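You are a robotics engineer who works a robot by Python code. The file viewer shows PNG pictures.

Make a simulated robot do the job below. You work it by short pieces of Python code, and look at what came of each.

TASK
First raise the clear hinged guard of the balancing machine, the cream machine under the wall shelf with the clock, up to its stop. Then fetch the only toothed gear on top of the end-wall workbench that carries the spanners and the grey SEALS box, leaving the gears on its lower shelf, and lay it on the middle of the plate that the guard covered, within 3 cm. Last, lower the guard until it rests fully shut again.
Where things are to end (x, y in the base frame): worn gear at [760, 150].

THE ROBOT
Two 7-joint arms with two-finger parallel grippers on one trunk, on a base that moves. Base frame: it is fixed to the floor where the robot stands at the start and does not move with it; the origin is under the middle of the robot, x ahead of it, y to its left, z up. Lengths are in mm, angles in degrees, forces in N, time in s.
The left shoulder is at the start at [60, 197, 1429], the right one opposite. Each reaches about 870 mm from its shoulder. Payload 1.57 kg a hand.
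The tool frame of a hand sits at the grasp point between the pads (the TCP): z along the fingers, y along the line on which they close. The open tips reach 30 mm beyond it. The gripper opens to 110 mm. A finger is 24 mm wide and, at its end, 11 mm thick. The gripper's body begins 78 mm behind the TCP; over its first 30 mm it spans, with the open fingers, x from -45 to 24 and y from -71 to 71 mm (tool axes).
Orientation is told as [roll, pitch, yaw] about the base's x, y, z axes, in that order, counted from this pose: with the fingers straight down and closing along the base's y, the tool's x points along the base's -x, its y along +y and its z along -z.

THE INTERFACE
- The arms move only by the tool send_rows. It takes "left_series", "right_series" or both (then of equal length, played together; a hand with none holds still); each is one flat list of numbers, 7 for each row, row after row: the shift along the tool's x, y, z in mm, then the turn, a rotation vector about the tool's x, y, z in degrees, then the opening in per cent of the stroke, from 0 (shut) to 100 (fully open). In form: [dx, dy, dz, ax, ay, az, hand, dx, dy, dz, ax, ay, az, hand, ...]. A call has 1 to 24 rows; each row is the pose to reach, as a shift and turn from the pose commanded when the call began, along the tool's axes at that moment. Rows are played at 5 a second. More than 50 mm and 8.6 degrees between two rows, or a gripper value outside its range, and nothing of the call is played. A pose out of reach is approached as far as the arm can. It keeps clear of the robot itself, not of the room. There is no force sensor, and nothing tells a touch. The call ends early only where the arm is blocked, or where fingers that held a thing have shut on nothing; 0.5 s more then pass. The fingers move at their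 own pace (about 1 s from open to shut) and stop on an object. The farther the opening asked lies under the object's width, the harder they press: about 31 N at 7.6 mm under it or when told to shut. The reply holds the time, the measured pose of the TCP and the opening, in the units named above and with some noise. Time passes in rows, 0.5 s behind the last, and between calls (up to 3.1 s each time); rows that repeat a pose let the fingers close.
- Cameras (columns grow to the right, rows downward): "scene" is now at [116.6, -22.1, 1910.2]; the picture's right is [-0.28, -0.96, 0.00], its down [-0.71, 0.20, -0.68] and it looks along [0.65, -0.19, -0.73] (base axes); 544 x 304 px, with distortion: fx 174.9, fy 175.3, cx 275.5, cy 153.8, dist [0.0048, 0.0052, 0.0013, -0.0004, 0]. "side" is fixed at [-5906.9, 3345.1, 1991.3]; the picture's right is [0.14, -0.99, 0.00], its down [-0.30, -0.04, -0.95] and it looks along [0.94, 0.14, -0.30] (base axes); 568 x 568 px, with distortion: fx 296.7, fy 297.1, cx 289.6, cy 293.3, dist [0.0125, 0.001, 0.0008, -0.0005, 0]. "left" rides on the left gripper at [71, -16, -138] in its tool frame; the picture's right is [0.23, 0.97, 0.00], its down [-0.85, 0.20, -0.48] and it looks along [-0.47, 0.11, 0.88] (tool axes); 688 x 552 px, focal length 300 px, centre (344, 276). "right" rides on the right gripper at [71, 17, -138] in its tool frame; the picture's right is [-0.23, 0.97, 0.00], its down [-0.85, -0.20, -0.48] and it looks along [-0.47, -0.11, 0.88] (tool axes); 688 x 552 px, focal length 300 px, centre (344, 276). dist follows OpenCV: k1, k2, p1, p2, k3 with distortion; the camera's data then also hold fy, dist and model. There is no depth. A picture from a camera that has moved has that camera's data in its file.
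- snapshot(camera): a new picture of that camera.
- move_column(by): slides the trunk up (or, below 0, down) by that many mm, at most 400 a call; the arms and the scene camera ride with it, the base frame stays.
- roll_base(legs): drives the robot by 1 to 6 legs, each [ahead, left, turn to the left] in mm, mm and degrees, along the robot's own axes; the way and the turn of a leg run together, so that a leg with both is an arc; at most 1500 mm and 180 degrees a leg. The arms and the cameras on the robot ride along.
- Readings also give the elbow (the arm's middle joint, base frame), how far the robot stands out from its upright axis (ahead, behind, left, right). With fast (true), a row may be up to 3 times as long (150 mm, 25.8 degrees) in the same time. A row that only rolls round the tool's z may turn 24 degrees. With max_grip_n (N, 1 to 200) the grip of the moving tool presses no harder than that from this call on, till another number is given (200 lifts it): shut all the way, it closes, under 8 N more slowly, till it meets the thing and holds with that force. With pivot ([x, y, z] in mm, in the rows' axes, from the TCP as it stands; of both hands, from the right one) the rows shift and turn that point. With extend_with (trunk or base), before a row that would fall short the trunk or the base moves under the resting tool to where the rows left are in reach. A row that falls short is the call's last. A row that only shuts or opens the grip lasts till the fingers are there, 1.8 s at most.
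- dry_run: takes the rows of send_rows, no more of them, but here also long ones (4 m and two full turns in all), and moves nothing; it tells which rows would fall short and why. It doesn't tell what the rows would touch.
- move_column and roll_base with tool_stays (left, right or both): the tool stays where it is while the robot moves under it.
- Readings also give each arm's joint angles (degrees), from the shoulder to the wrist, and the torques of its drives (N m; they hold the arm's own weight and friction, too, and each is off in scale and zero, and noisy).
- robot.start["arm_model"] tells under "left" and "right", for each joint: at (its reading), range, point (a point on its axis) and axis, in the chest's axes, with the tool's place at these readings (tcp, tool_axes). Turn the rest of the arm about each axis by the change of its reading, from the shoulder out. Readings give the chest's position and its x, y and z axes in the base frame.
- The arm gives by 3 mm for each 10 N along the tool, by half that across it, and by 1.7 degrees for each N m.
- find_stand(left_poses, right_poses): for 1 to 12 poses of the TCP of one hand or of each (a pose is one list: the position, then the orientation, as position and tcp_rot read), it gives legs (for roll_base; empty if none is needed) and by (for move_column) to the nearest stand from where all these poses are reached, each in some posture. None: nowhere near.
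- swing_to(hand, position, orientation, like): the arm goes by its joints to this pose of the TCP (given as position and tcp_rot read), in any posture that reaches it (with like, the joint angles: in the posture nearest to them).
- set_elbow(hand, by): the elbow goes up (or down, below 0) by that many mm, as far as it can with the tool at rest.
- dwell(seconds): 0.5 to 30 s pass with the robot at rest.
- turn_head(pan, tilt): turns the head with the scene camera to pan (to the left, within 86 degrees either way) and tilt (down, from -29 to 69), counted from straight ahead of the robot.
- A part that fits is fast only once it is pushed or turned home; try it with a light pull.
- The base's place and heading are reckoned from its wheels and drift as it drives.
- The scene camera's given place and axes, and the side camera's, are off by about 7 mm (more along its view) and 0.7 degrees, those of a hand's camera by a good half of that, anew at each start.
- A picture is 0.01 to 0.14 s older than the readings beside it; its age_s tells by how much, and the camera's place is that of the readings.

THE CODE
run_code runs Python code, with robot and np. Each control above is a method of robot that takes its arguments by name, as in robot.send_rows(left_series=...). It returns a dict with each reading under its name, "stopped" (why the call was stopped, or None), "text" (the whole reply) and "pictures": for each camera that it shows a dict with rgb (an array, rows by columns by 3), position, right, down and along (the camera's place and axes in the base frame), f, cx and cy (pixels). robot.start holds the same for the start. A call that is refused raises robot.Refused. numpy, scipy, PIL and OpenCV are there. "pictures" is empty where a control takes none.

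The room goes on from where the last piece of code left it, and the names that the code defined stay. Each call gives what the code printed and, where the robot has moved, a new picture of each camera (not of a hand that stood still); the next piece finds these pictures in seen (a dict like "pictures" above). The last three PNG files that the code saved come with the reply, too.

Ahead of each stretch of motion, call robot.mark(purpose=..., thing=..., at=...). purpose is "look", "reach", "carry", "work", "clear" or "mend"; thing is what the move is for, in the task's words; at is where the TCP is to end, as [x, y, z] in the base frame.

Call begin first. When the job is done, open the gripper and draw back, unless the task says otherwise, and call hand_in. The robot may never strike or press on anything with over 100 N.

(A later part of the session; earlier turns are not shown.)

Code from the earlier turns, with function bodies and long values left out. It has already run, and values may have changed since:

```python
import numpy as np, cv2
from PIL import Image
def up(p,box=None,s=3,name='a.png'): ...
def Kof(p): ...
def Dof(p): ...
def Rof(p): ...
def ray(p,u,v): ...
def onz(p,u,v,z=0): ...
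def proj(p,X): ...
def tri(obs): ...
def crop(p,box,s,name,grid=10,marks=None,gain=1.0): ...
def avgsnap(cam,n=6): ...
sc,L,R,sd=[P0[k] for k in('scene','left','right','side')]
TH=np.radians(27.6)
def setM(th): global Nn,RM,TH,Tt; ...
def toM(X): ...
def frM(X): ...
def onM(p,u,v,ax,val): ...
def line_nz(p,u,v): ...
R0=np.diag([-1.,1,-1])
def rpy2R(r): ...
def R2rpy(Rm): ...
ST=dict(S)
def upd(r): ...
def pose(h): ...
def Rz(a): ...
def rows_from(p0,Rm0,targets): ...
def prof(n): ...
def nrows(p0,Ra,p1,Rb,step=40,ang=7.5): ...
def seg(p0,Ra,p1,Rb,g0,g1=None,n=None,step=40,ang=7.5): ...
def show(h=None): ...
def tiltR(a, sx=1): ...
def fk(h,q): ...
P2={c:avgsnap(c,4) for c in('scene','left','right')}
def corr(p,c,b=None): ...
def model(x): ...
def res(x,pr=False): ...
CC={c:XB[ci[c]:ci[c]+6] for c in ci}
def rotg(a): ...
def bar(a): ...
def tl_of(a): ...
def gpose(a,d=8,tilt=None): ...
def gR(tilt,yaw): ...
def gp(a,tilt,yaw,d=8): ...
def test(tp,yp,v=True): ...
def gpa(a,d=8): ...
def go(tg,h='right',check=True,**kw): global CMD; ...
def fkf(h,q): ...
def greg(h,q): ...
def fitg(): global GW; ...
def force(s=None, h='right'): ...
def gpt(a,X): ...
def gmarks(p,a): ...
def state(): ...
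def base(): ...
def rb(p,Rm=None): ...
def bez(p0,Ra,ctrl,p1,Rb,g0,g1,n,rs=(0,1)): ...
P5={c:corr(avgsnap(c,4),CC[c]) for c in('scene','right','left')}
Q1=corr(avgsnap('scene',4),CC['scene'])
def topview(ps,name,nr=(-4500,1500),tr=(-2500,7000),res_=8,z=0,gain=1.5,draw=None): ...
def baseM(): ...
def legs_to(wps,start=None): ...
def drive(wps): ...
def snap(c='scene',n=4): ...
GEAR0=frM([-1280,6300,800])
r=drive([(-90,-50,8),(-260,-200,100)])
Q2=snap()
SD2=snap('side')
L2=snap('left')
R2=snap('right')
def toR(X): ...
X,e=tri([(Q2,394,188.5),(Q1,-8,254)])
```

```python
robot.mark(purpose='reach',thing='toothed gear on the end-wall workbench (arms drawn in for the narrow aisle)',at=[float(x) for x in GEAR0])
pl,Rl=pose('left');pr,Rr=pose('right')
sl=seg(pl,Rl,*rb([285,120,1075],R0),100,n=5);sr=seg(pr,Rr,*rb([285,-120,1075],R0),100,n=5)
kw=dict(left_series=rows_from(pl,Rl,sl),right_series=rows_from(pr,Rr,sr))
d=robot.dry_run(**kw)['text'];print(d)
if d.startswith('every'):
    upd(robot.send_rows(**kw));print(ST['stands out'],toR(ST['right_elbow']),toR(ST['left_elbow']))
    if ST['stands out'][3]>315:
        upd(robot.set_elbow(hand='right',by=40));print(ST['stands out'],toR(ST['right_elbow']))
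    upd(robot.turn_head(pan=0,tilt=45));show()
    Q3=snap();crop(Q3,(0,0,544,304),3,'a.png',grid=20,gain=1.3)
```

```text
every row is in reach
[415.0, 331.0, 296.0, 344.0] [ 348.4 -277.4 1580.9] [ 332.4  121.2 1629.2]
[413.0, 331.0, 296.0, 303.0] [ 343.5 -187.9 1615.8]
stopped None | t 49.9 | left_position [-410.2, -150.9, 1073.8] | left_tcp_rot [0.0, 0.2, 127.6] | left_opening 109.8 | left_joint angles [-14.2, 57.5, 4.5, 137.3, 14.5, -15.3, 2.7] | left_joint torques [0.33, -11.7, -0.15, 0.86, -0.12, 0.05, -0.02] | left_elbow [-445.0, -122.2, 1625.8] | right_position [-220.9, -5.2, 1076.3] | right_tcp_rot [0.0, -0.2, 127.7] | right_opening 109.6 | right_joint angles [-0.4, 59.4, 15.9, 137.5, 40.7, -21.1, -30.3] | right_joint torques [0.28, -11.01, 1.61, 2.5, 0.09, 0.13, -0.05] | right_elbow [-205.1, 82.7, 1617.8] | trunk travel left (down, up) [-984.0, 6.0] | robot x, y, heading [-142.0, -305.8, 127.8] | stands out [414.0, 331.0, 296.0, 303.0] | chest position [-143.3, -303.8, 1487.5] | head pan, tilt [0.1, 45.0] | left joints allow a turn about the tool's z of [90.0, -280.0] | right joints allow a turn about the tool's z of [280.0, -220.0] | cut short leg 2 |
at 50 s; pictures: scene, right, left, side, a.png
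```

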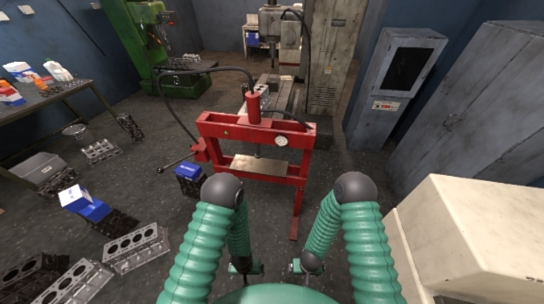

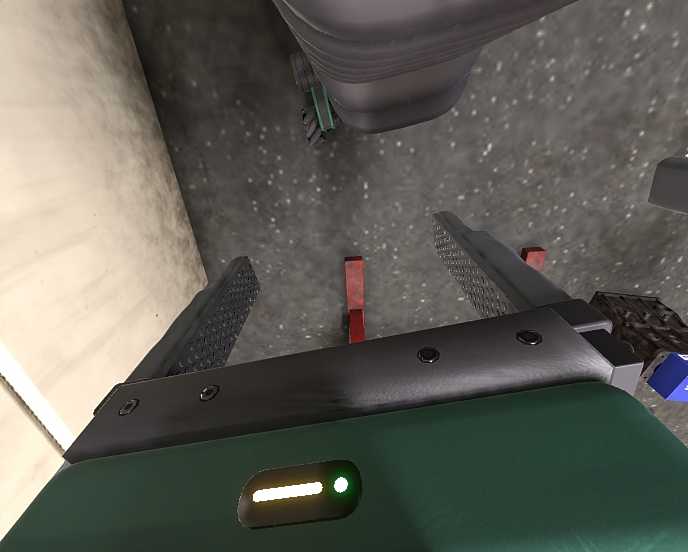

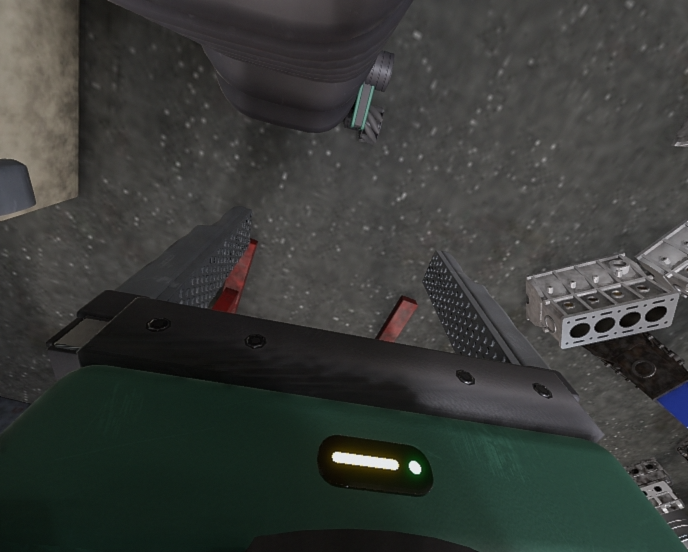

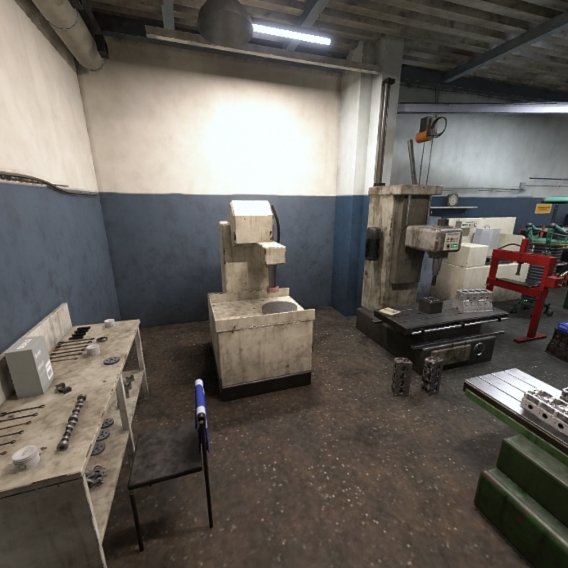

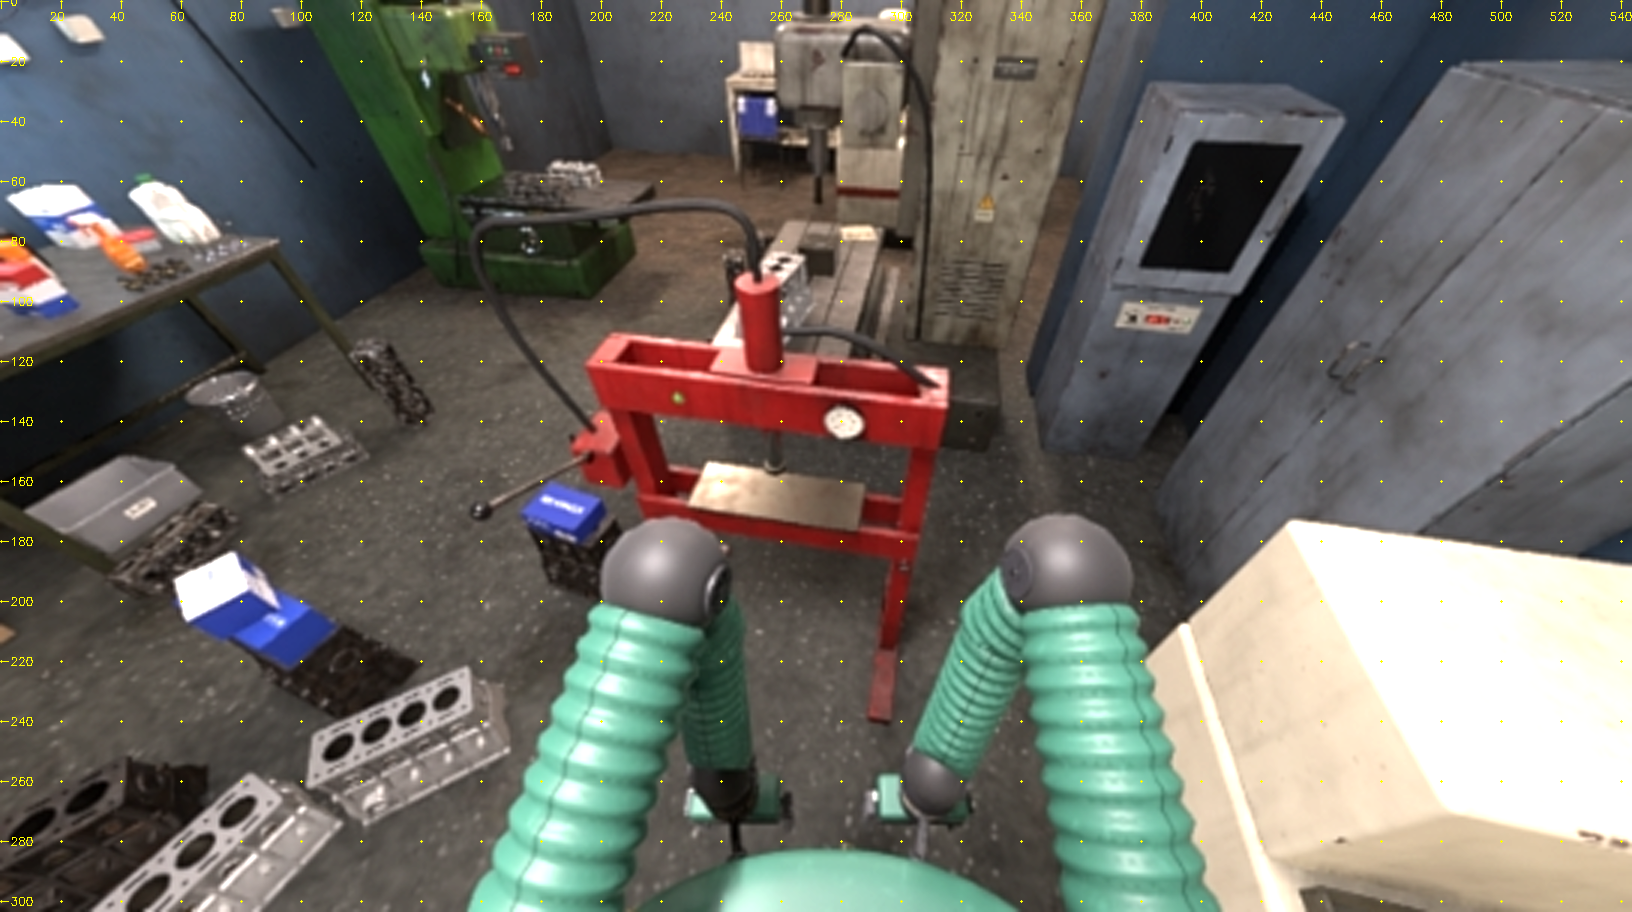

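```python
print(r['text'][-520:]);print(r.keys())
for nm,uv in dict(footR=(296.3,240.3),footL=(288.7,239.5)).items(): print(nm,onM(Q3,*uv,2,0))
print('machine corner',onM(Q3,394.5,207.5,2,810),toM(tri([(Q3,429.5,173),(Q1,333,191),(sd,468,246.5)])[0]))
print('press top',[toM(tri(o)[0]) for o in ([(Q3,315.5,135.5),(Q1,218,169)],[(Q3,315.5,122.7),(Q1,221,154.5),(sd,493,248.5)],[(Q3,194.7,121),(Q1,63,175),(Q2,488,193)])])
R3=snap('right');L3=snap('left')
print(onM(R3,344,256,2,0),onM(R3,208,286,2,0),onM(R3,123,0,2,0),onM(L3,79,198,2,0),onM(L3,78,0,2,0),onM(L3,257,241,2,0))
print('hose',onM(Q3,157,80,1,880),onM(Q3,225,68,1,900),onM(Q2,500,133,1,880))
topview([Q3],'a.png',nr=(-4000,1500),tr=(-500,7000),res_=6)
```

```text
p_rot: [0.1, -0.2, 127.6]
right_opening: 109.6
right_joint angles: [32.0, 68.7, 24.5, 140.6, 41.9, -35.1, -59.0]
right_joint torques: [0.59, -10.2, 2.2, 3.1, -0.03, 0.15, 0.0]
right_elbow: [-66.6, 160.4, 1570.7]
trunk travel left (down, up): [-984.0, 6.0]
robot x, y, heading: [-141.9, -306.1, 127.8]
stands out: [419.0, 332.0, 296.0, 413.0]
chest position: [-144.6, -304.8, 1488.6]
chest axes: [[-0.6105, 0.792, -0.0012], [-0.792, -0.6105, -0.0006], [-0.0012, 0.0006, 1.0]]
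head pan, tilt: [86.0, 40.0]
cut short: leg 2
dict_keys(['stopped', 'text', 't', 'left_position', 'left_tcp_rot', 'left_opening', 'left_joint angles', 'left_joint torques', 'left_elbow', 'right_position', 'right_tcp_rot', 'right_opening', 'right_joint angles', 'right_joint torques', 'right_elbow', 'trunk travel left (down, up)', 'robot x, y, heading', 'stands out', 'chest position', 'chest axes', 'head pan, tilt', 'cut short', 'pictures'])
footR [-186.2  589.7    0. ]
footL [-266.6  582.8   -0. ]
machine corner [439.3 661.4 810. ] [ 478.4  703.2 1159.7]
press top [array([-189.7,  839.6, 1234.7]), array([-197.2,  969.4, 1237.6]), array([-1054.4,   845.7,  1232. ])]
[-179.5  580.8    0. ] [463.4 699.8   0. ] [ 449.2 -314.6    0. ] [453.2 680.9   0. ] [461.9  25.5   0. ] [-254.8  578.2    0. ]
hose [-1236.2   880.   1498.6] [-764.1  900.  1596.7] [-1259.7   880.   1464.8]
at 50 s; pictures: a.png
```

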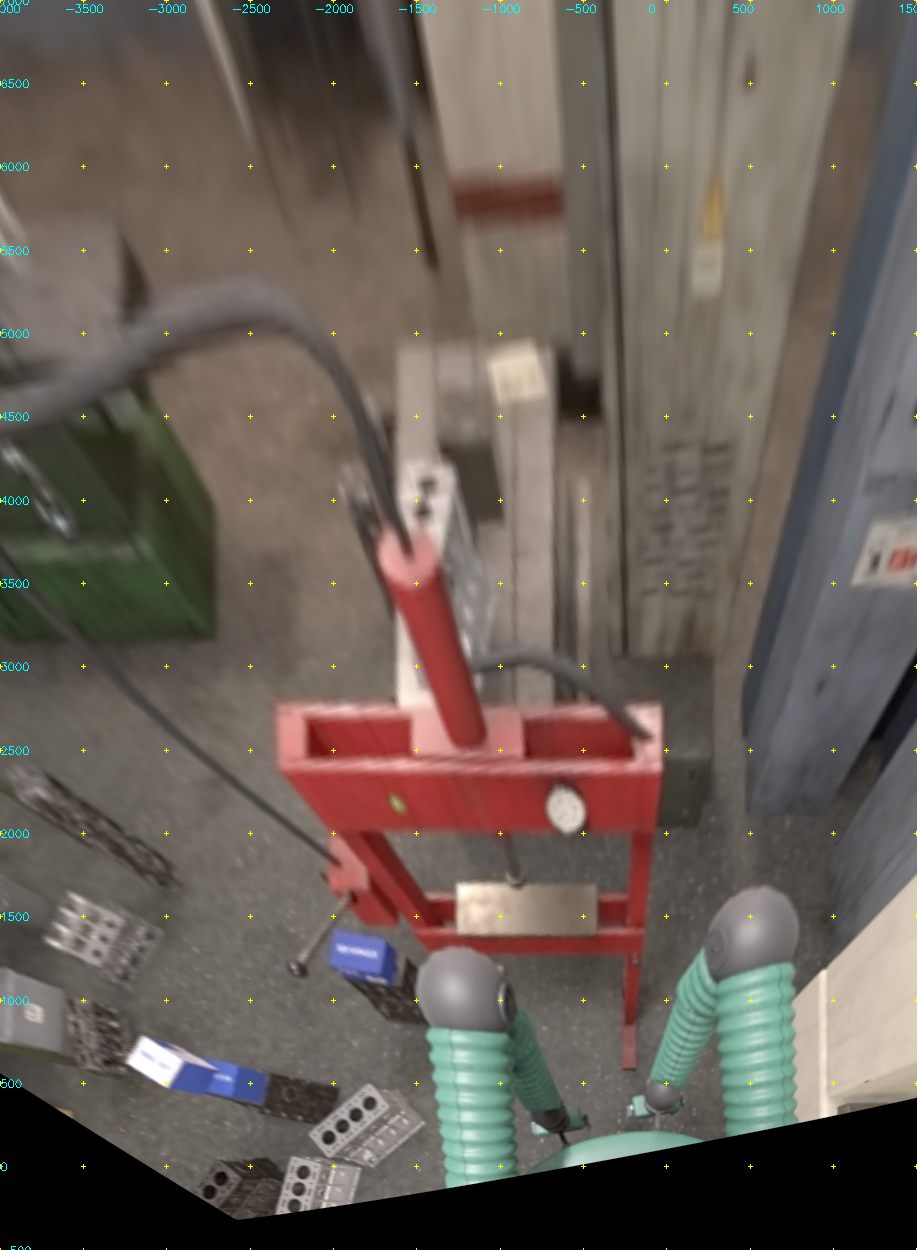

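```python
ST.pop('cut short',None)
robot.mark(purpose='reach',thing='toothed gear on the end-wall workbench',at=[float(x) for x in GEAR0])
r=drive([(20,0,90),(122,200,90)]);print(r.get('cut short'))
Q4=snap();R4=snap('right');L4=snap('left');SD4=snap('side');B4=baseM()
def foot(b,w=245,f=300,k=332): return [ (np.array([b[0],b[1],0])+Rz(b[2])@np.array([x,y,0])) for x,y in ((f,w),(f,-w),(-k,-w),(-k,w))]
topview([L4,R4,Q4],'a.png',nr=(-500,700),tr=(-400,1700),res_=2.5,draw=[foot(B4)])
crop(SD4,(448,190,568,350),7,'c.png',gain=1.4)
```

```text
[[179.6, -304.7, -10.4], [200.0, -102.0, 0.0]]
stopped None t 54.2 base [116.1 203.1  89.5] [414.0, 332.0, 297.0, 301.0]
None
at 54 s; pictures: scene, right, left, side, a.png, c.png
```

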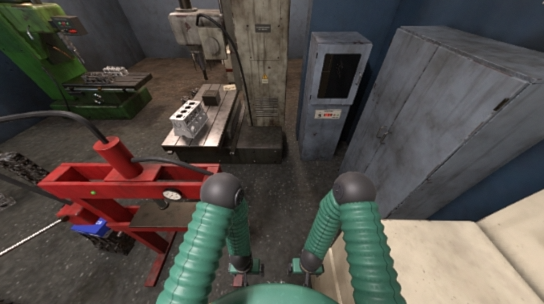

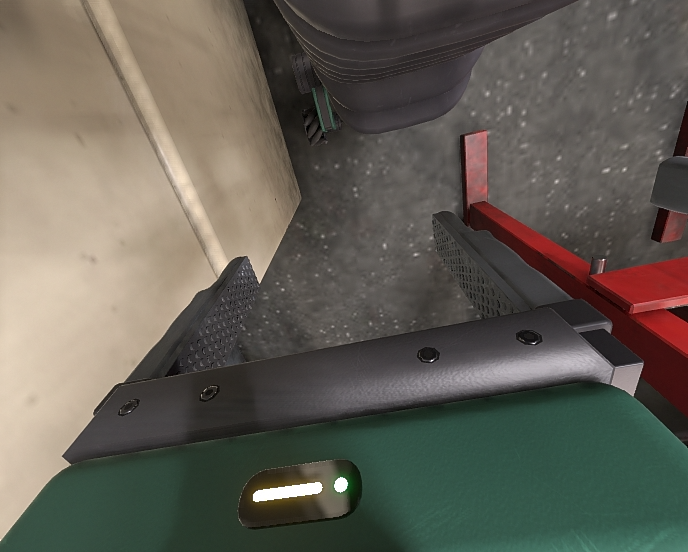

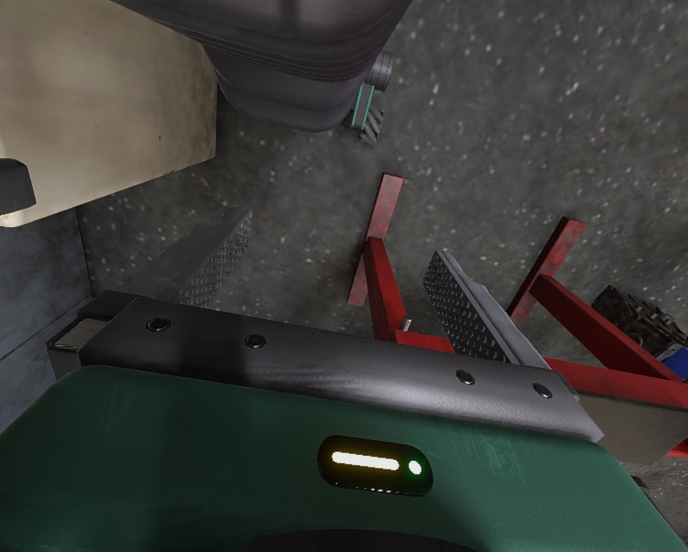

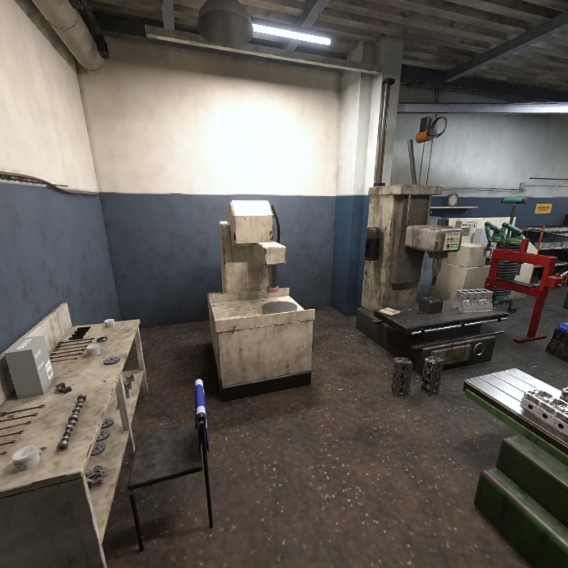

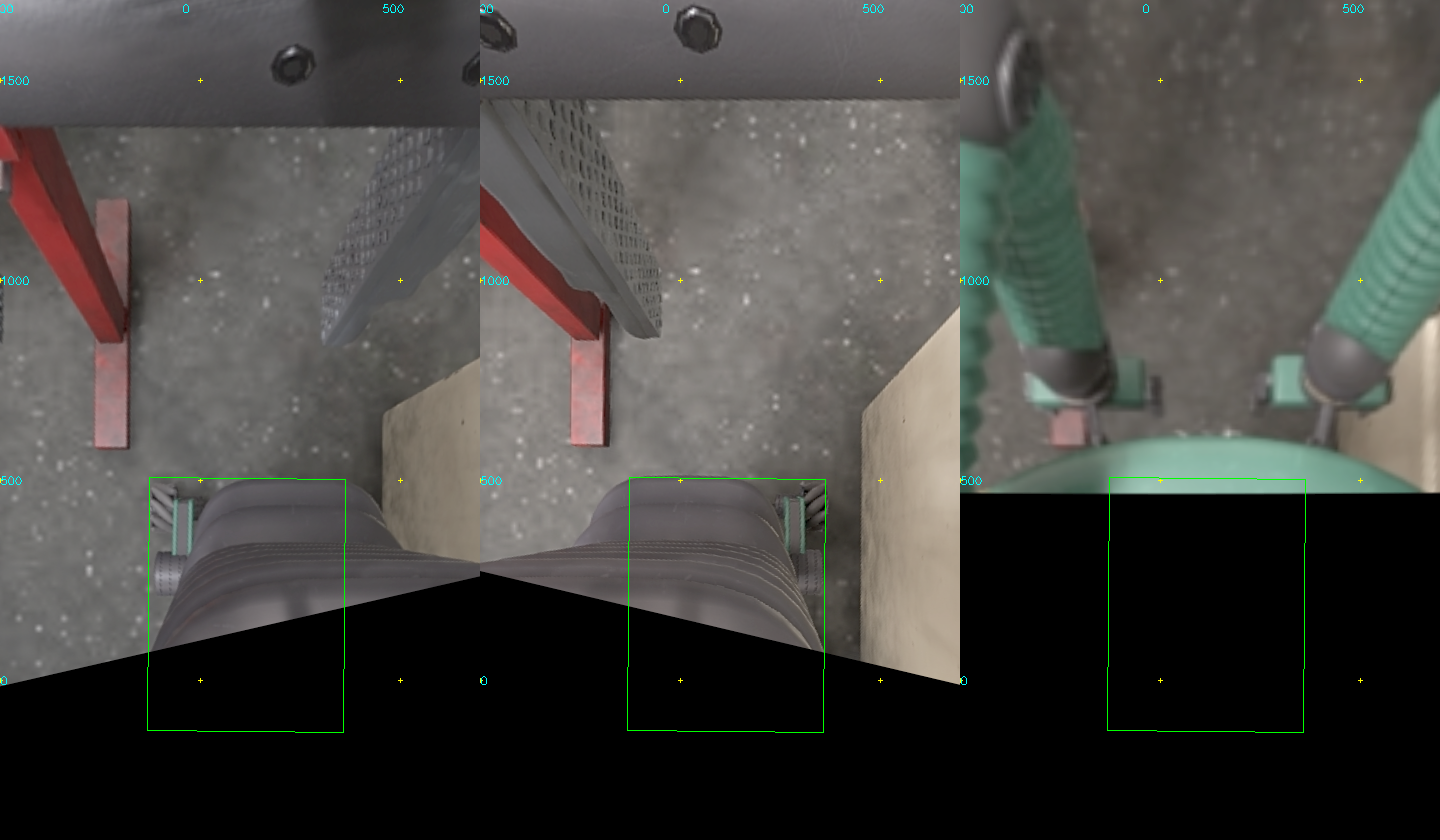

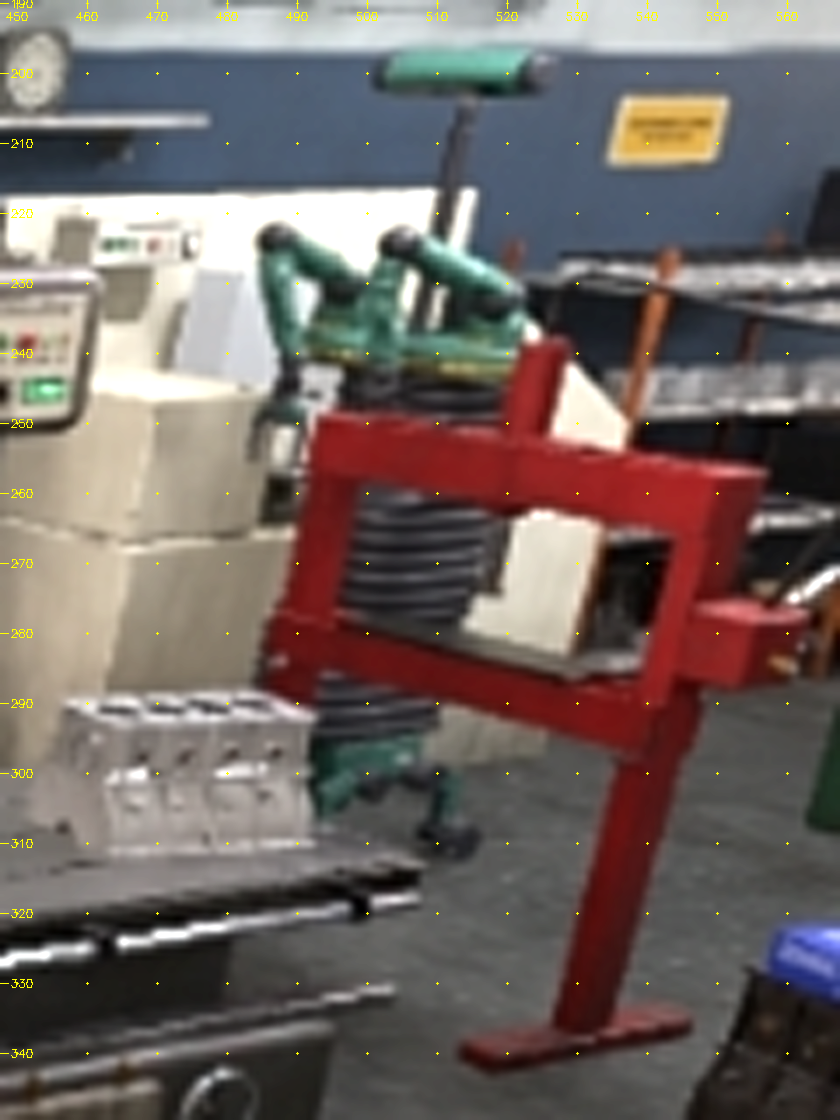

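```python
r=drive([(140,330,90),(146,1030,90),(250,1480,125)]);print(r.get('cut short'))
Q5=snap();R5=snap('right');L5=snap('left');SD5=snap('side');B5=baseM()
topview([Q5],'a.png',nr=(-3500,1200),tr=(0,4500),res_=4,draw=[foot(B5)])
crop(Q5,(0,0,544,304),3,'b.png',grid=20,gain=1.3)
crop(Q4,(100,40,300,200),7,'c.png',grid=10,gain=1.5)
```

```text
[[127.0, -23.4, 0.5], [700.0, -6.0, 0.0], [404.2, -238.2, 35.0]]
stopped None t 62.0 base [ 241.5 1487.2  124.9] [414.0, 321.0, 307.0, 294.0]
None
at 62 s; pictures: scene, right, left, side, a.png, b.png, c.png
```

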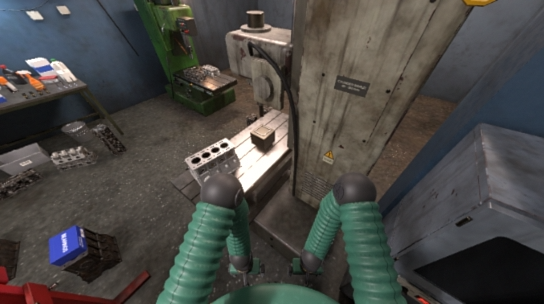

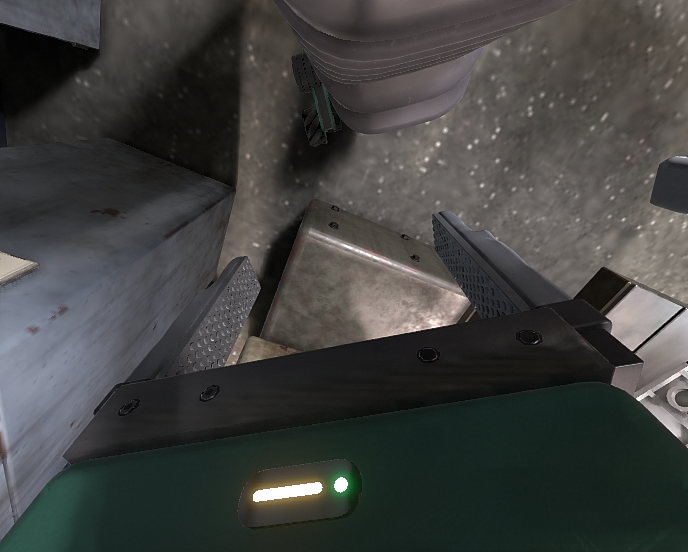

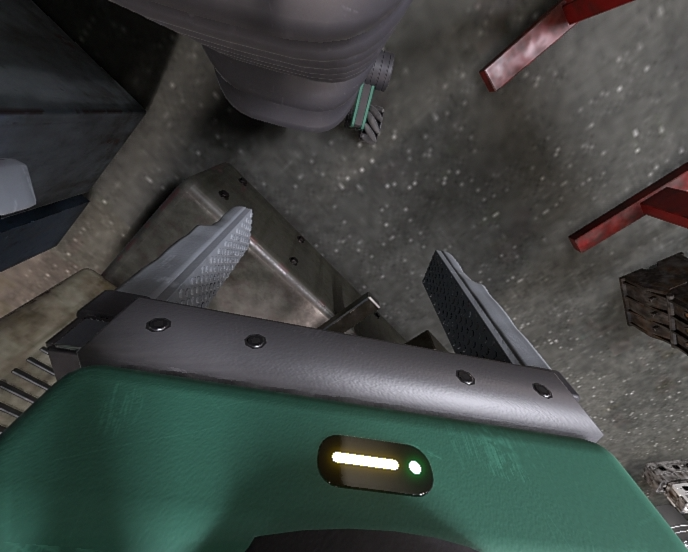

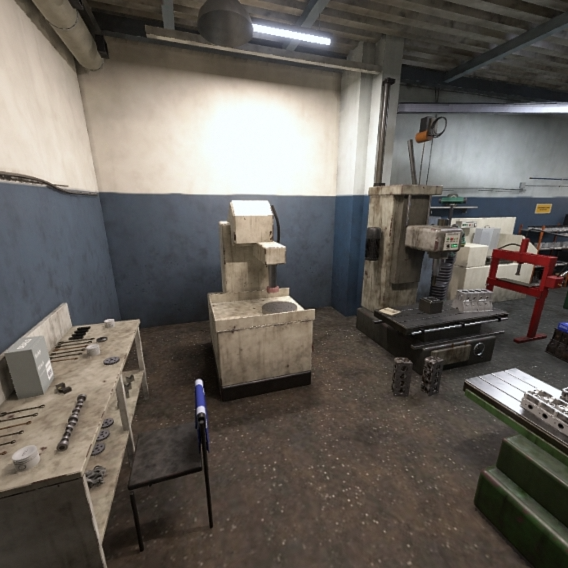

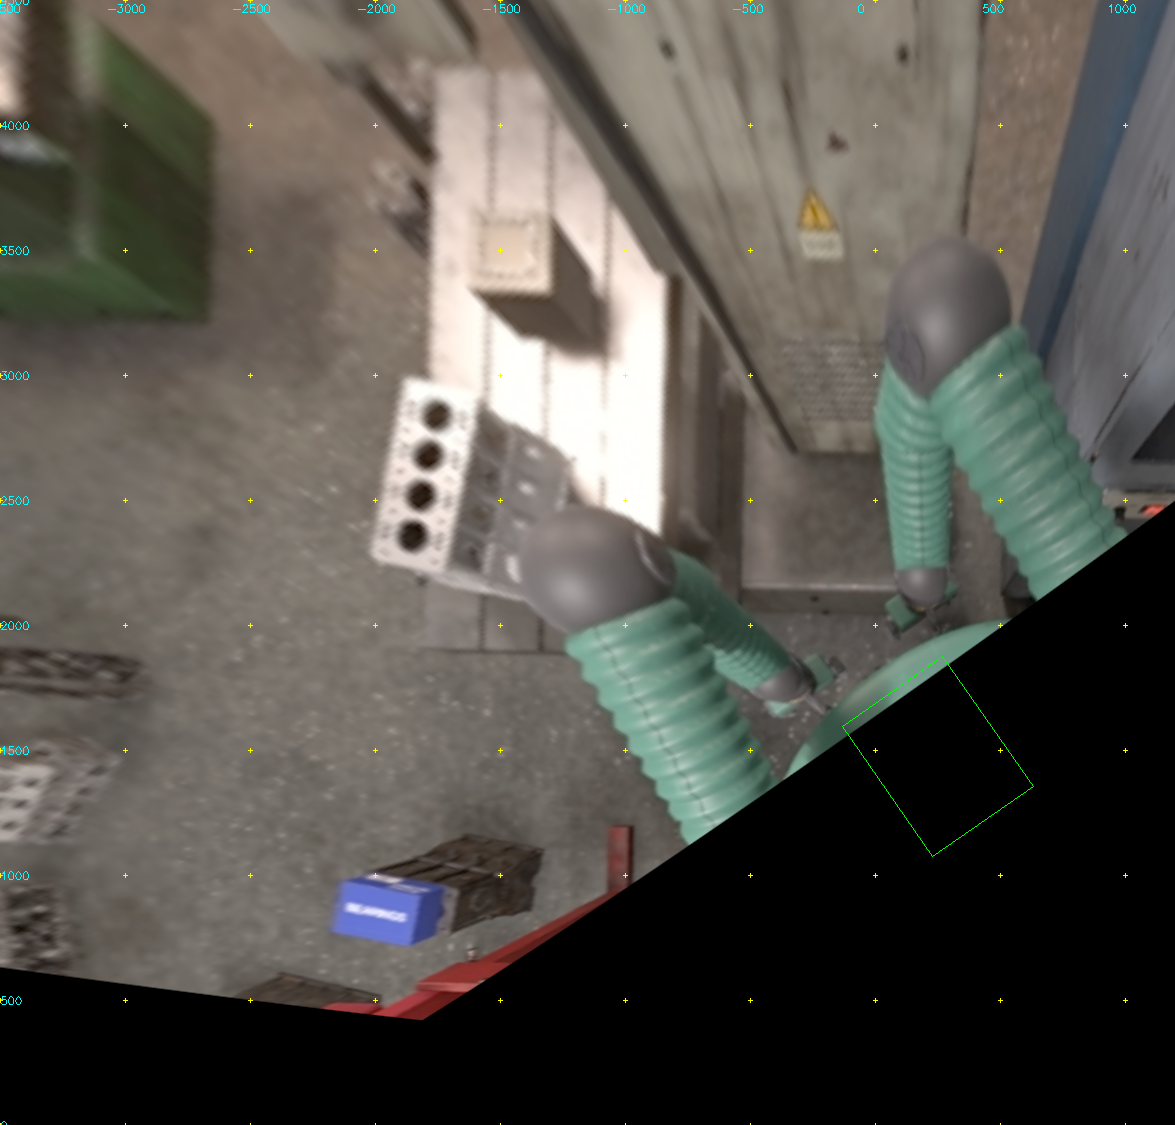

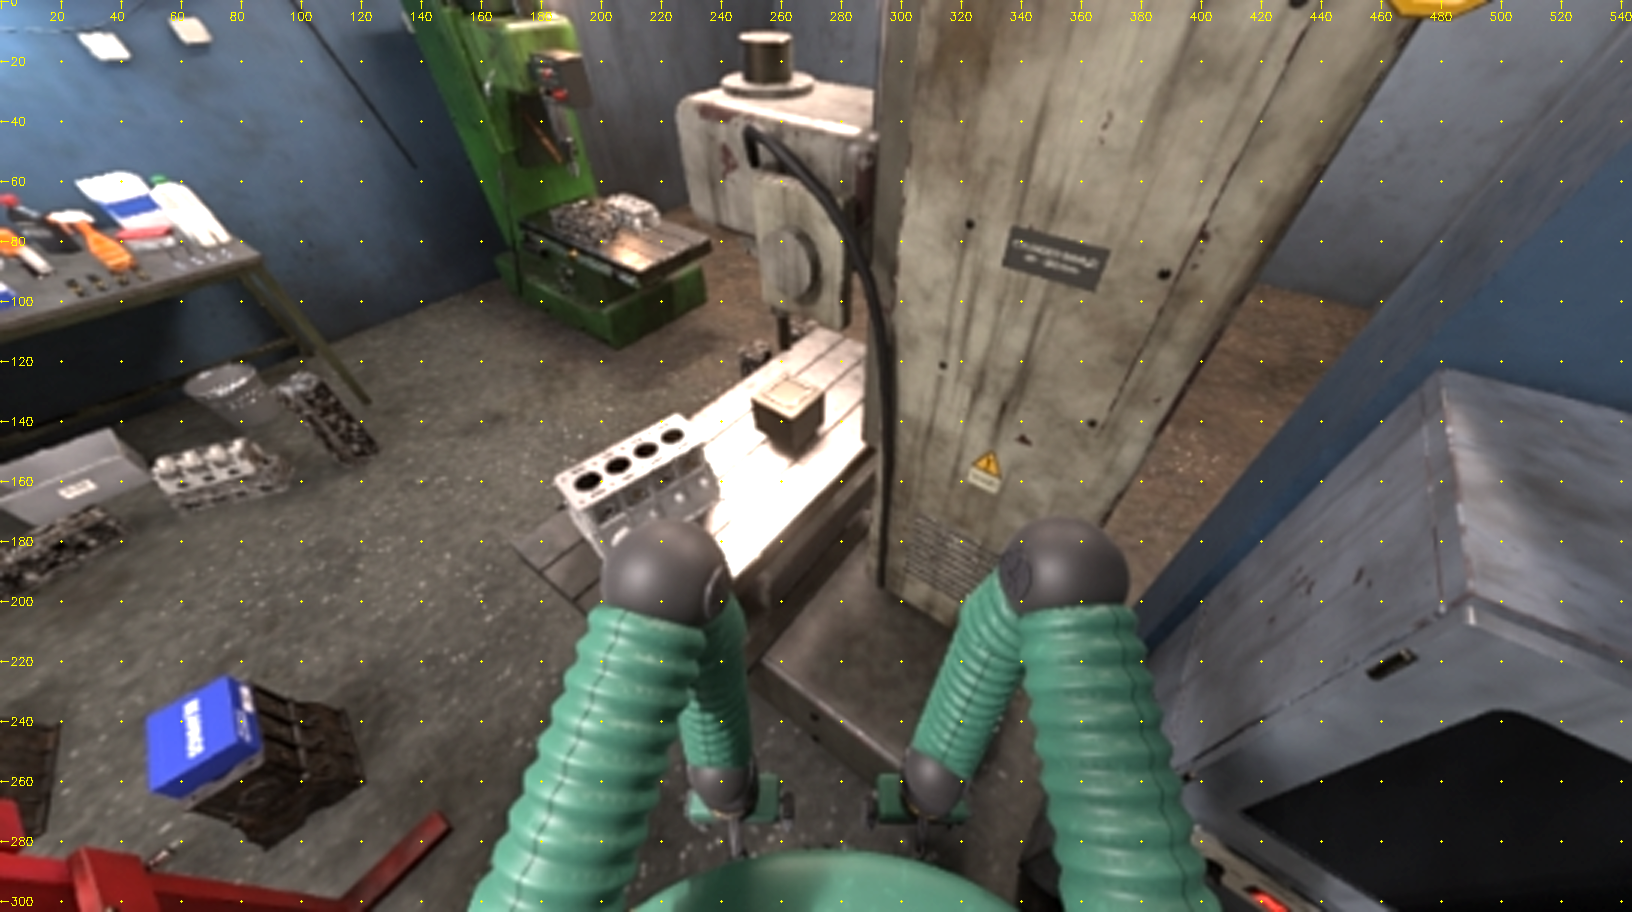

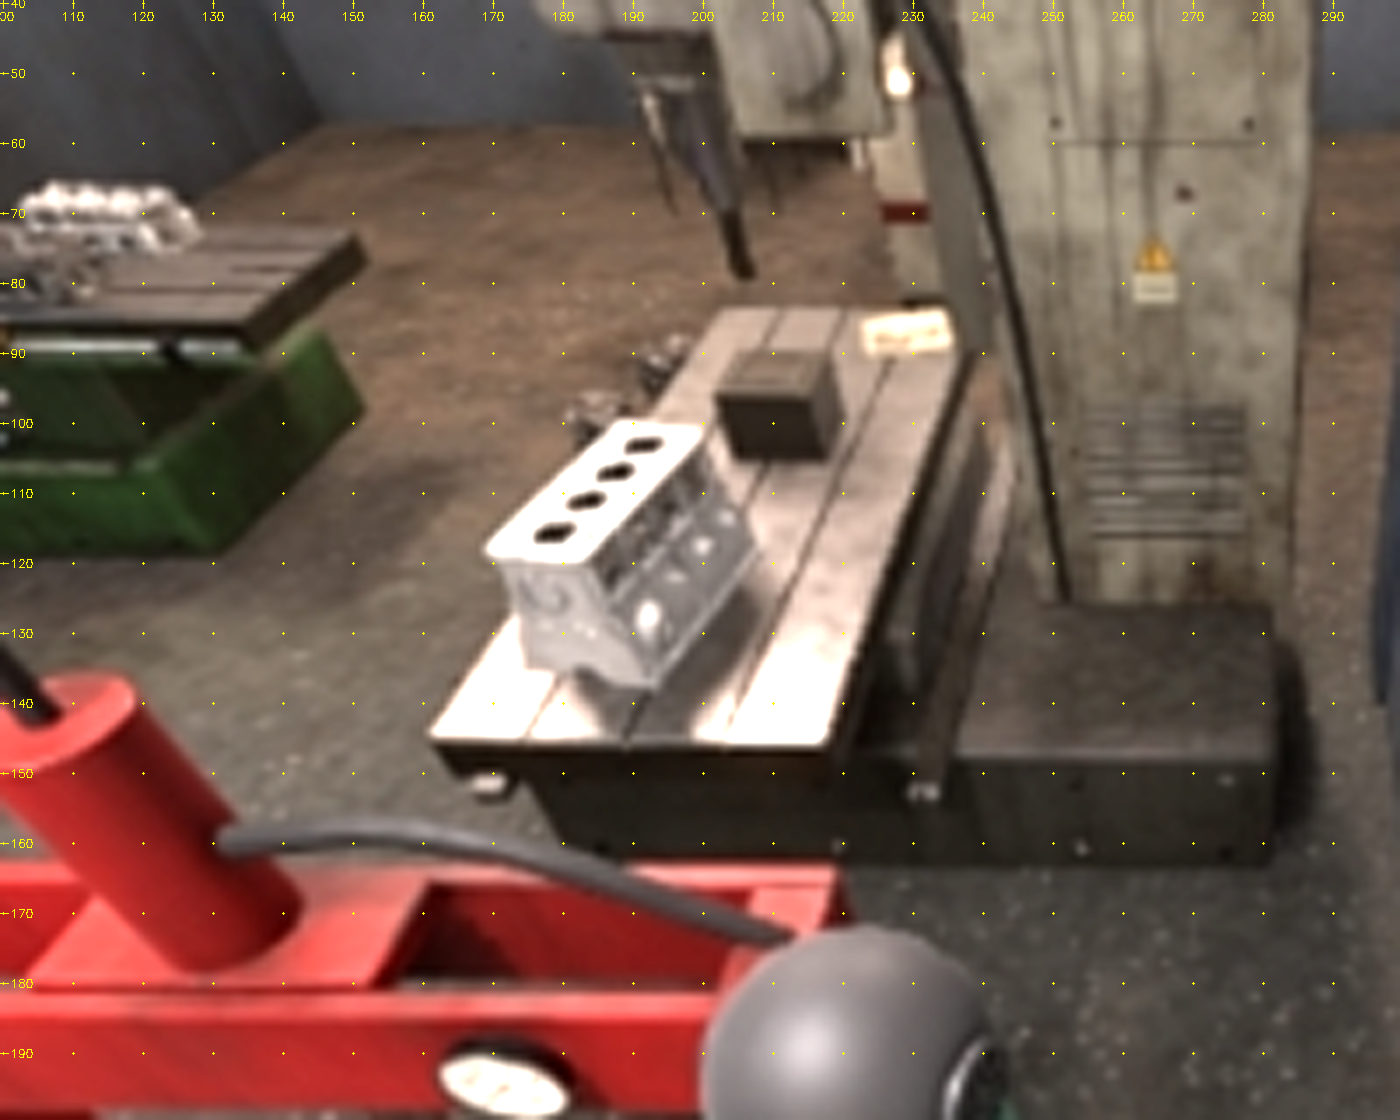

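```python
def T(*o):
    X,e=tri(o);return toM(X),e
print('drill table NW',T((Q4,161,145),(Q5,169,179.5)))
print('drill table NE',T((Q4,217.5,146),(R5,634,283)))
print('drill table far',T((Q4,202,83.5),(Q5,273,108.5)))
print('rail',T((Q4,231.5,152.5),(L5,374,300)))
print('green near',T((Q4,134.5,86),(Q5,213.5,90)),'far',T((Q4,150,73),(Q5,236.5,79.5)))
print('heads',T((Q4,184,97.5),(Q5,251,116)))
print('hook',T((Q1,275,11),(Q5,480,3)))
print('drill head',T((Q5,225,35),(Q1,171,39)))
print('feet',onM(L5,493,91,2,0),onM(L5,580,252,2,0),onM(Q5,150,275,2,0),'block',onM(Q5,120,237,2,0),'base',onM(R5,313,199,2,0),onM(L5,227,163,2,0),'head left',onM(Q5,126,151,2,0))
```

```text
drill table NW (array([-1214.6,  1818. ,   599.9]), [11.4, 11.4])
drill table NE (array([-550.2, 1795.8,  601.2]), [4.7, 4.7])
drill table far (array([-1219.2,  3488.7,   563.1]), [16.5, 16.5])
rail (array([-439.5, 1897.9,  382.1]), [5.8, 5.8])
green near (array([-2353.9,  3331.7,   591.6]), [3.9, 3.9]) far (array([-2346.6,  3878.4,   595.8]), [13.5, 13.5])
heads (array([-1592. ,  3379.8,   345. ]), [14.8, 14.8])
hook (array([ 215.3, 1985.1, 1938.2]), [6.9, 6.9])
drill head (array([-985.1, 2607.4, 1664. ]), [1.1, 1.1])
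feet [-258.5 1178.8    0. ] [-1063.3  1191.5     0. ] [-981.7 1199.9    0. ] block [-1578.   1195.4     0. ] base [ 209.7 2052.5    0. ] [ 210.2 2050.5    0. ] head left [-2916.5  1847.      0. ]
at 62 s; pictures: none, as the robot has not moved
```

```python
r=drive([(170,1510,180),(-200,1515,180)]);print(r.get('cut short'))
Q6=snap();R6=snap('right');L6=snap('left');B6=baseM()
topview([L6,R6],'a.png',nr=(-1800,200),tr=(700,2400),res_=2.5,draw=[foot(B6)])
print('table',onM(R6,*proj(R6,frM([-550,1796,600]))[0],2,600),proj(R6,frM([-550,1796,600])))
topview([R6,Q6],'b.png',nr=(-1800,200),tr=(700,2400),res_=2.5,z=600,draw=[foot(B6)])
```

```text
[[76.9, 13.4, 55.1], [370.0, -5.0, 0.0]]
stopped None t 67.3 base [-200.5 1521.1  179.8] [415.0, 316.0, 299.0, 293.0]
None
table [-550. 1796.  600.] [[276.5 207.6]]
at 67 s; pictures: scene, right, left, side, a.png, b.png
```

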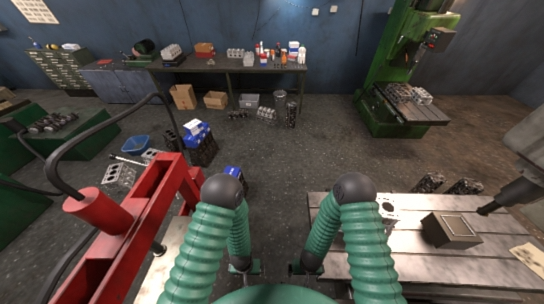

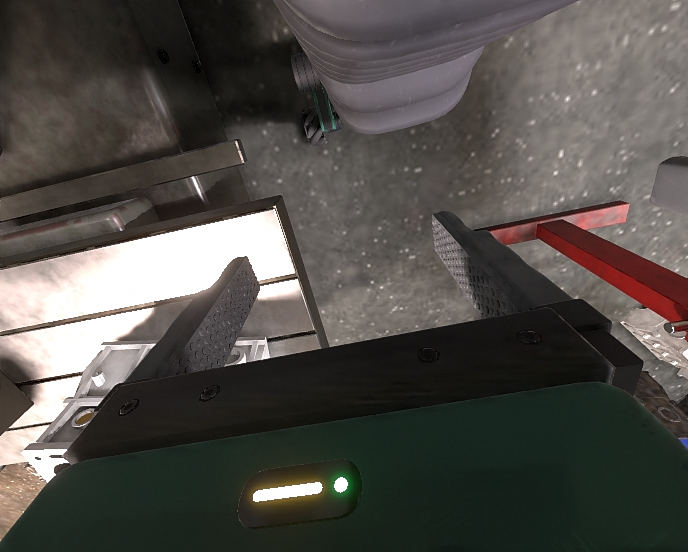

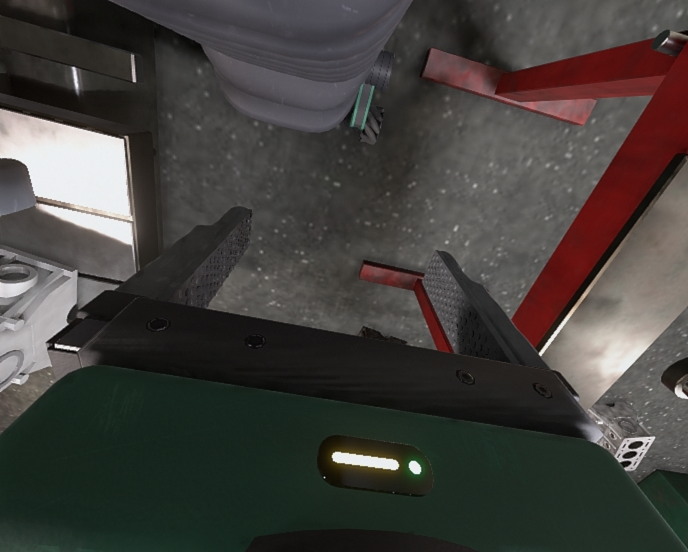

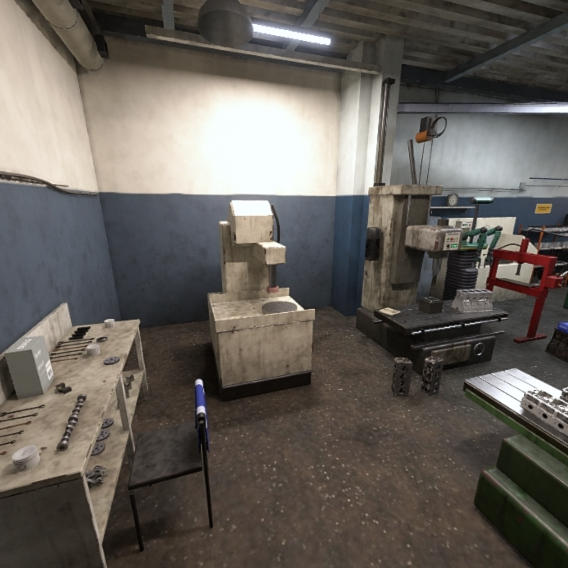

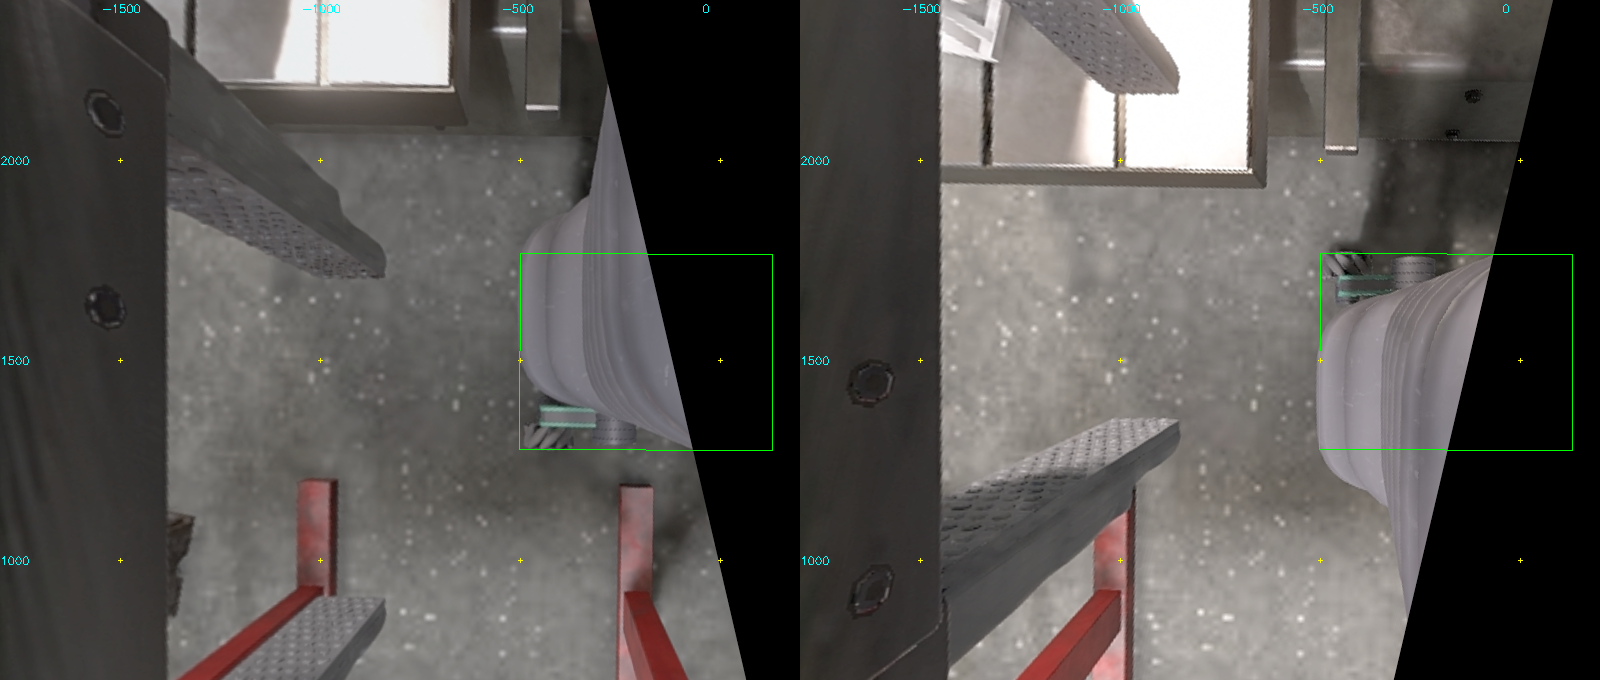

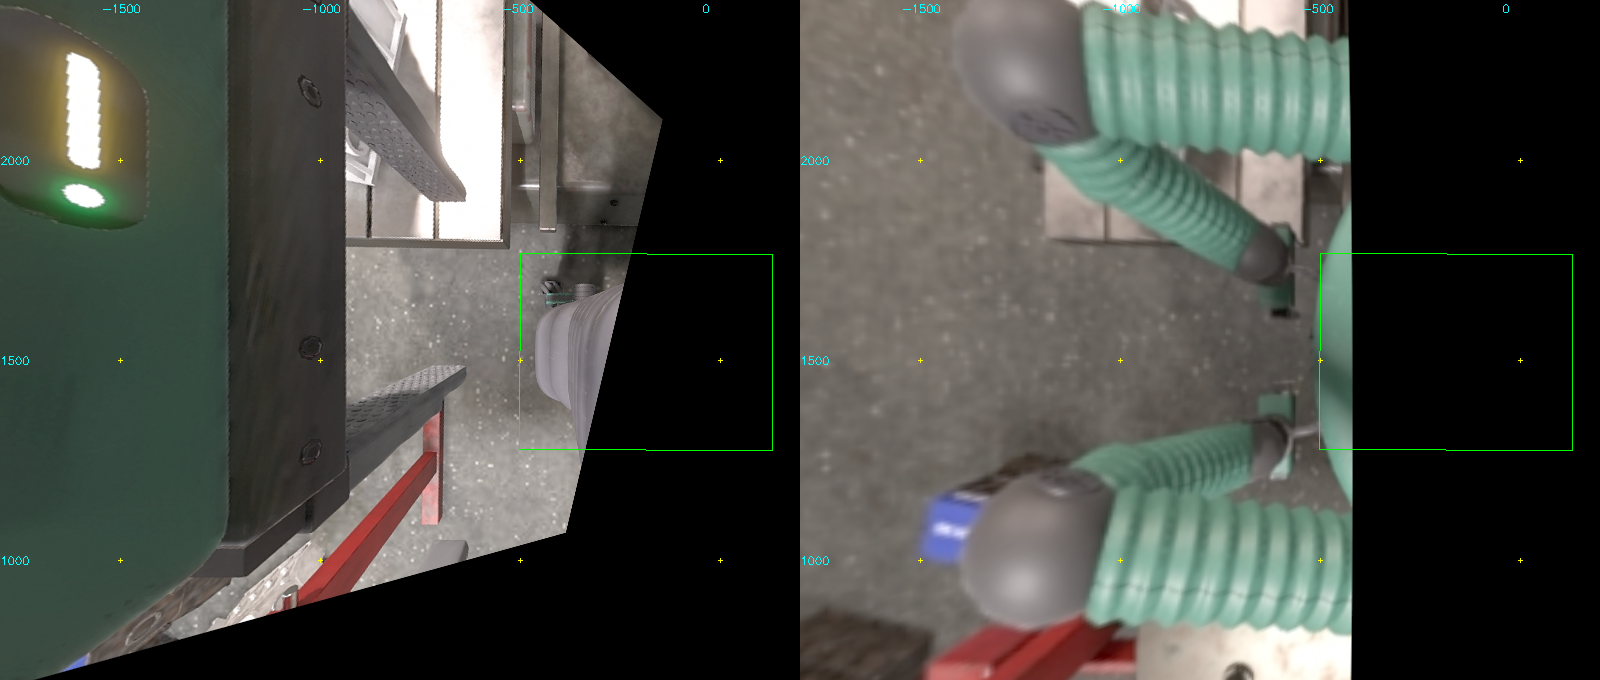

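```python
r=drive([(-1600,1532,179.2),(-1985,1960,89.2),(-1975,2550,89.2)]);print(r.get('cut short'))
Q7=snap();R7=snap('right');L7=snap('left');B7=baseM();SD7=snap('side')
topview([Q7],'a.png',nr=(-3800,200),tr=(2000,7200),res_=4,draw=[foot(B7)])
crop(Q7,(0,0,544,304),3,'b.png',grid=20,gain=1.3)
```

```text
[[1399.6, 1.3, -0.6], [638.9, -24.9, -90.0], [590.1, -1.8, 0.0]]
stopped None t 81.3 base [-1930.7  2589.5    84.6] [411.0, 319.0, 306.0, 297.0]
leg 2
at 81 s; pictures: scene, right, left, side, a.png, b.png
```

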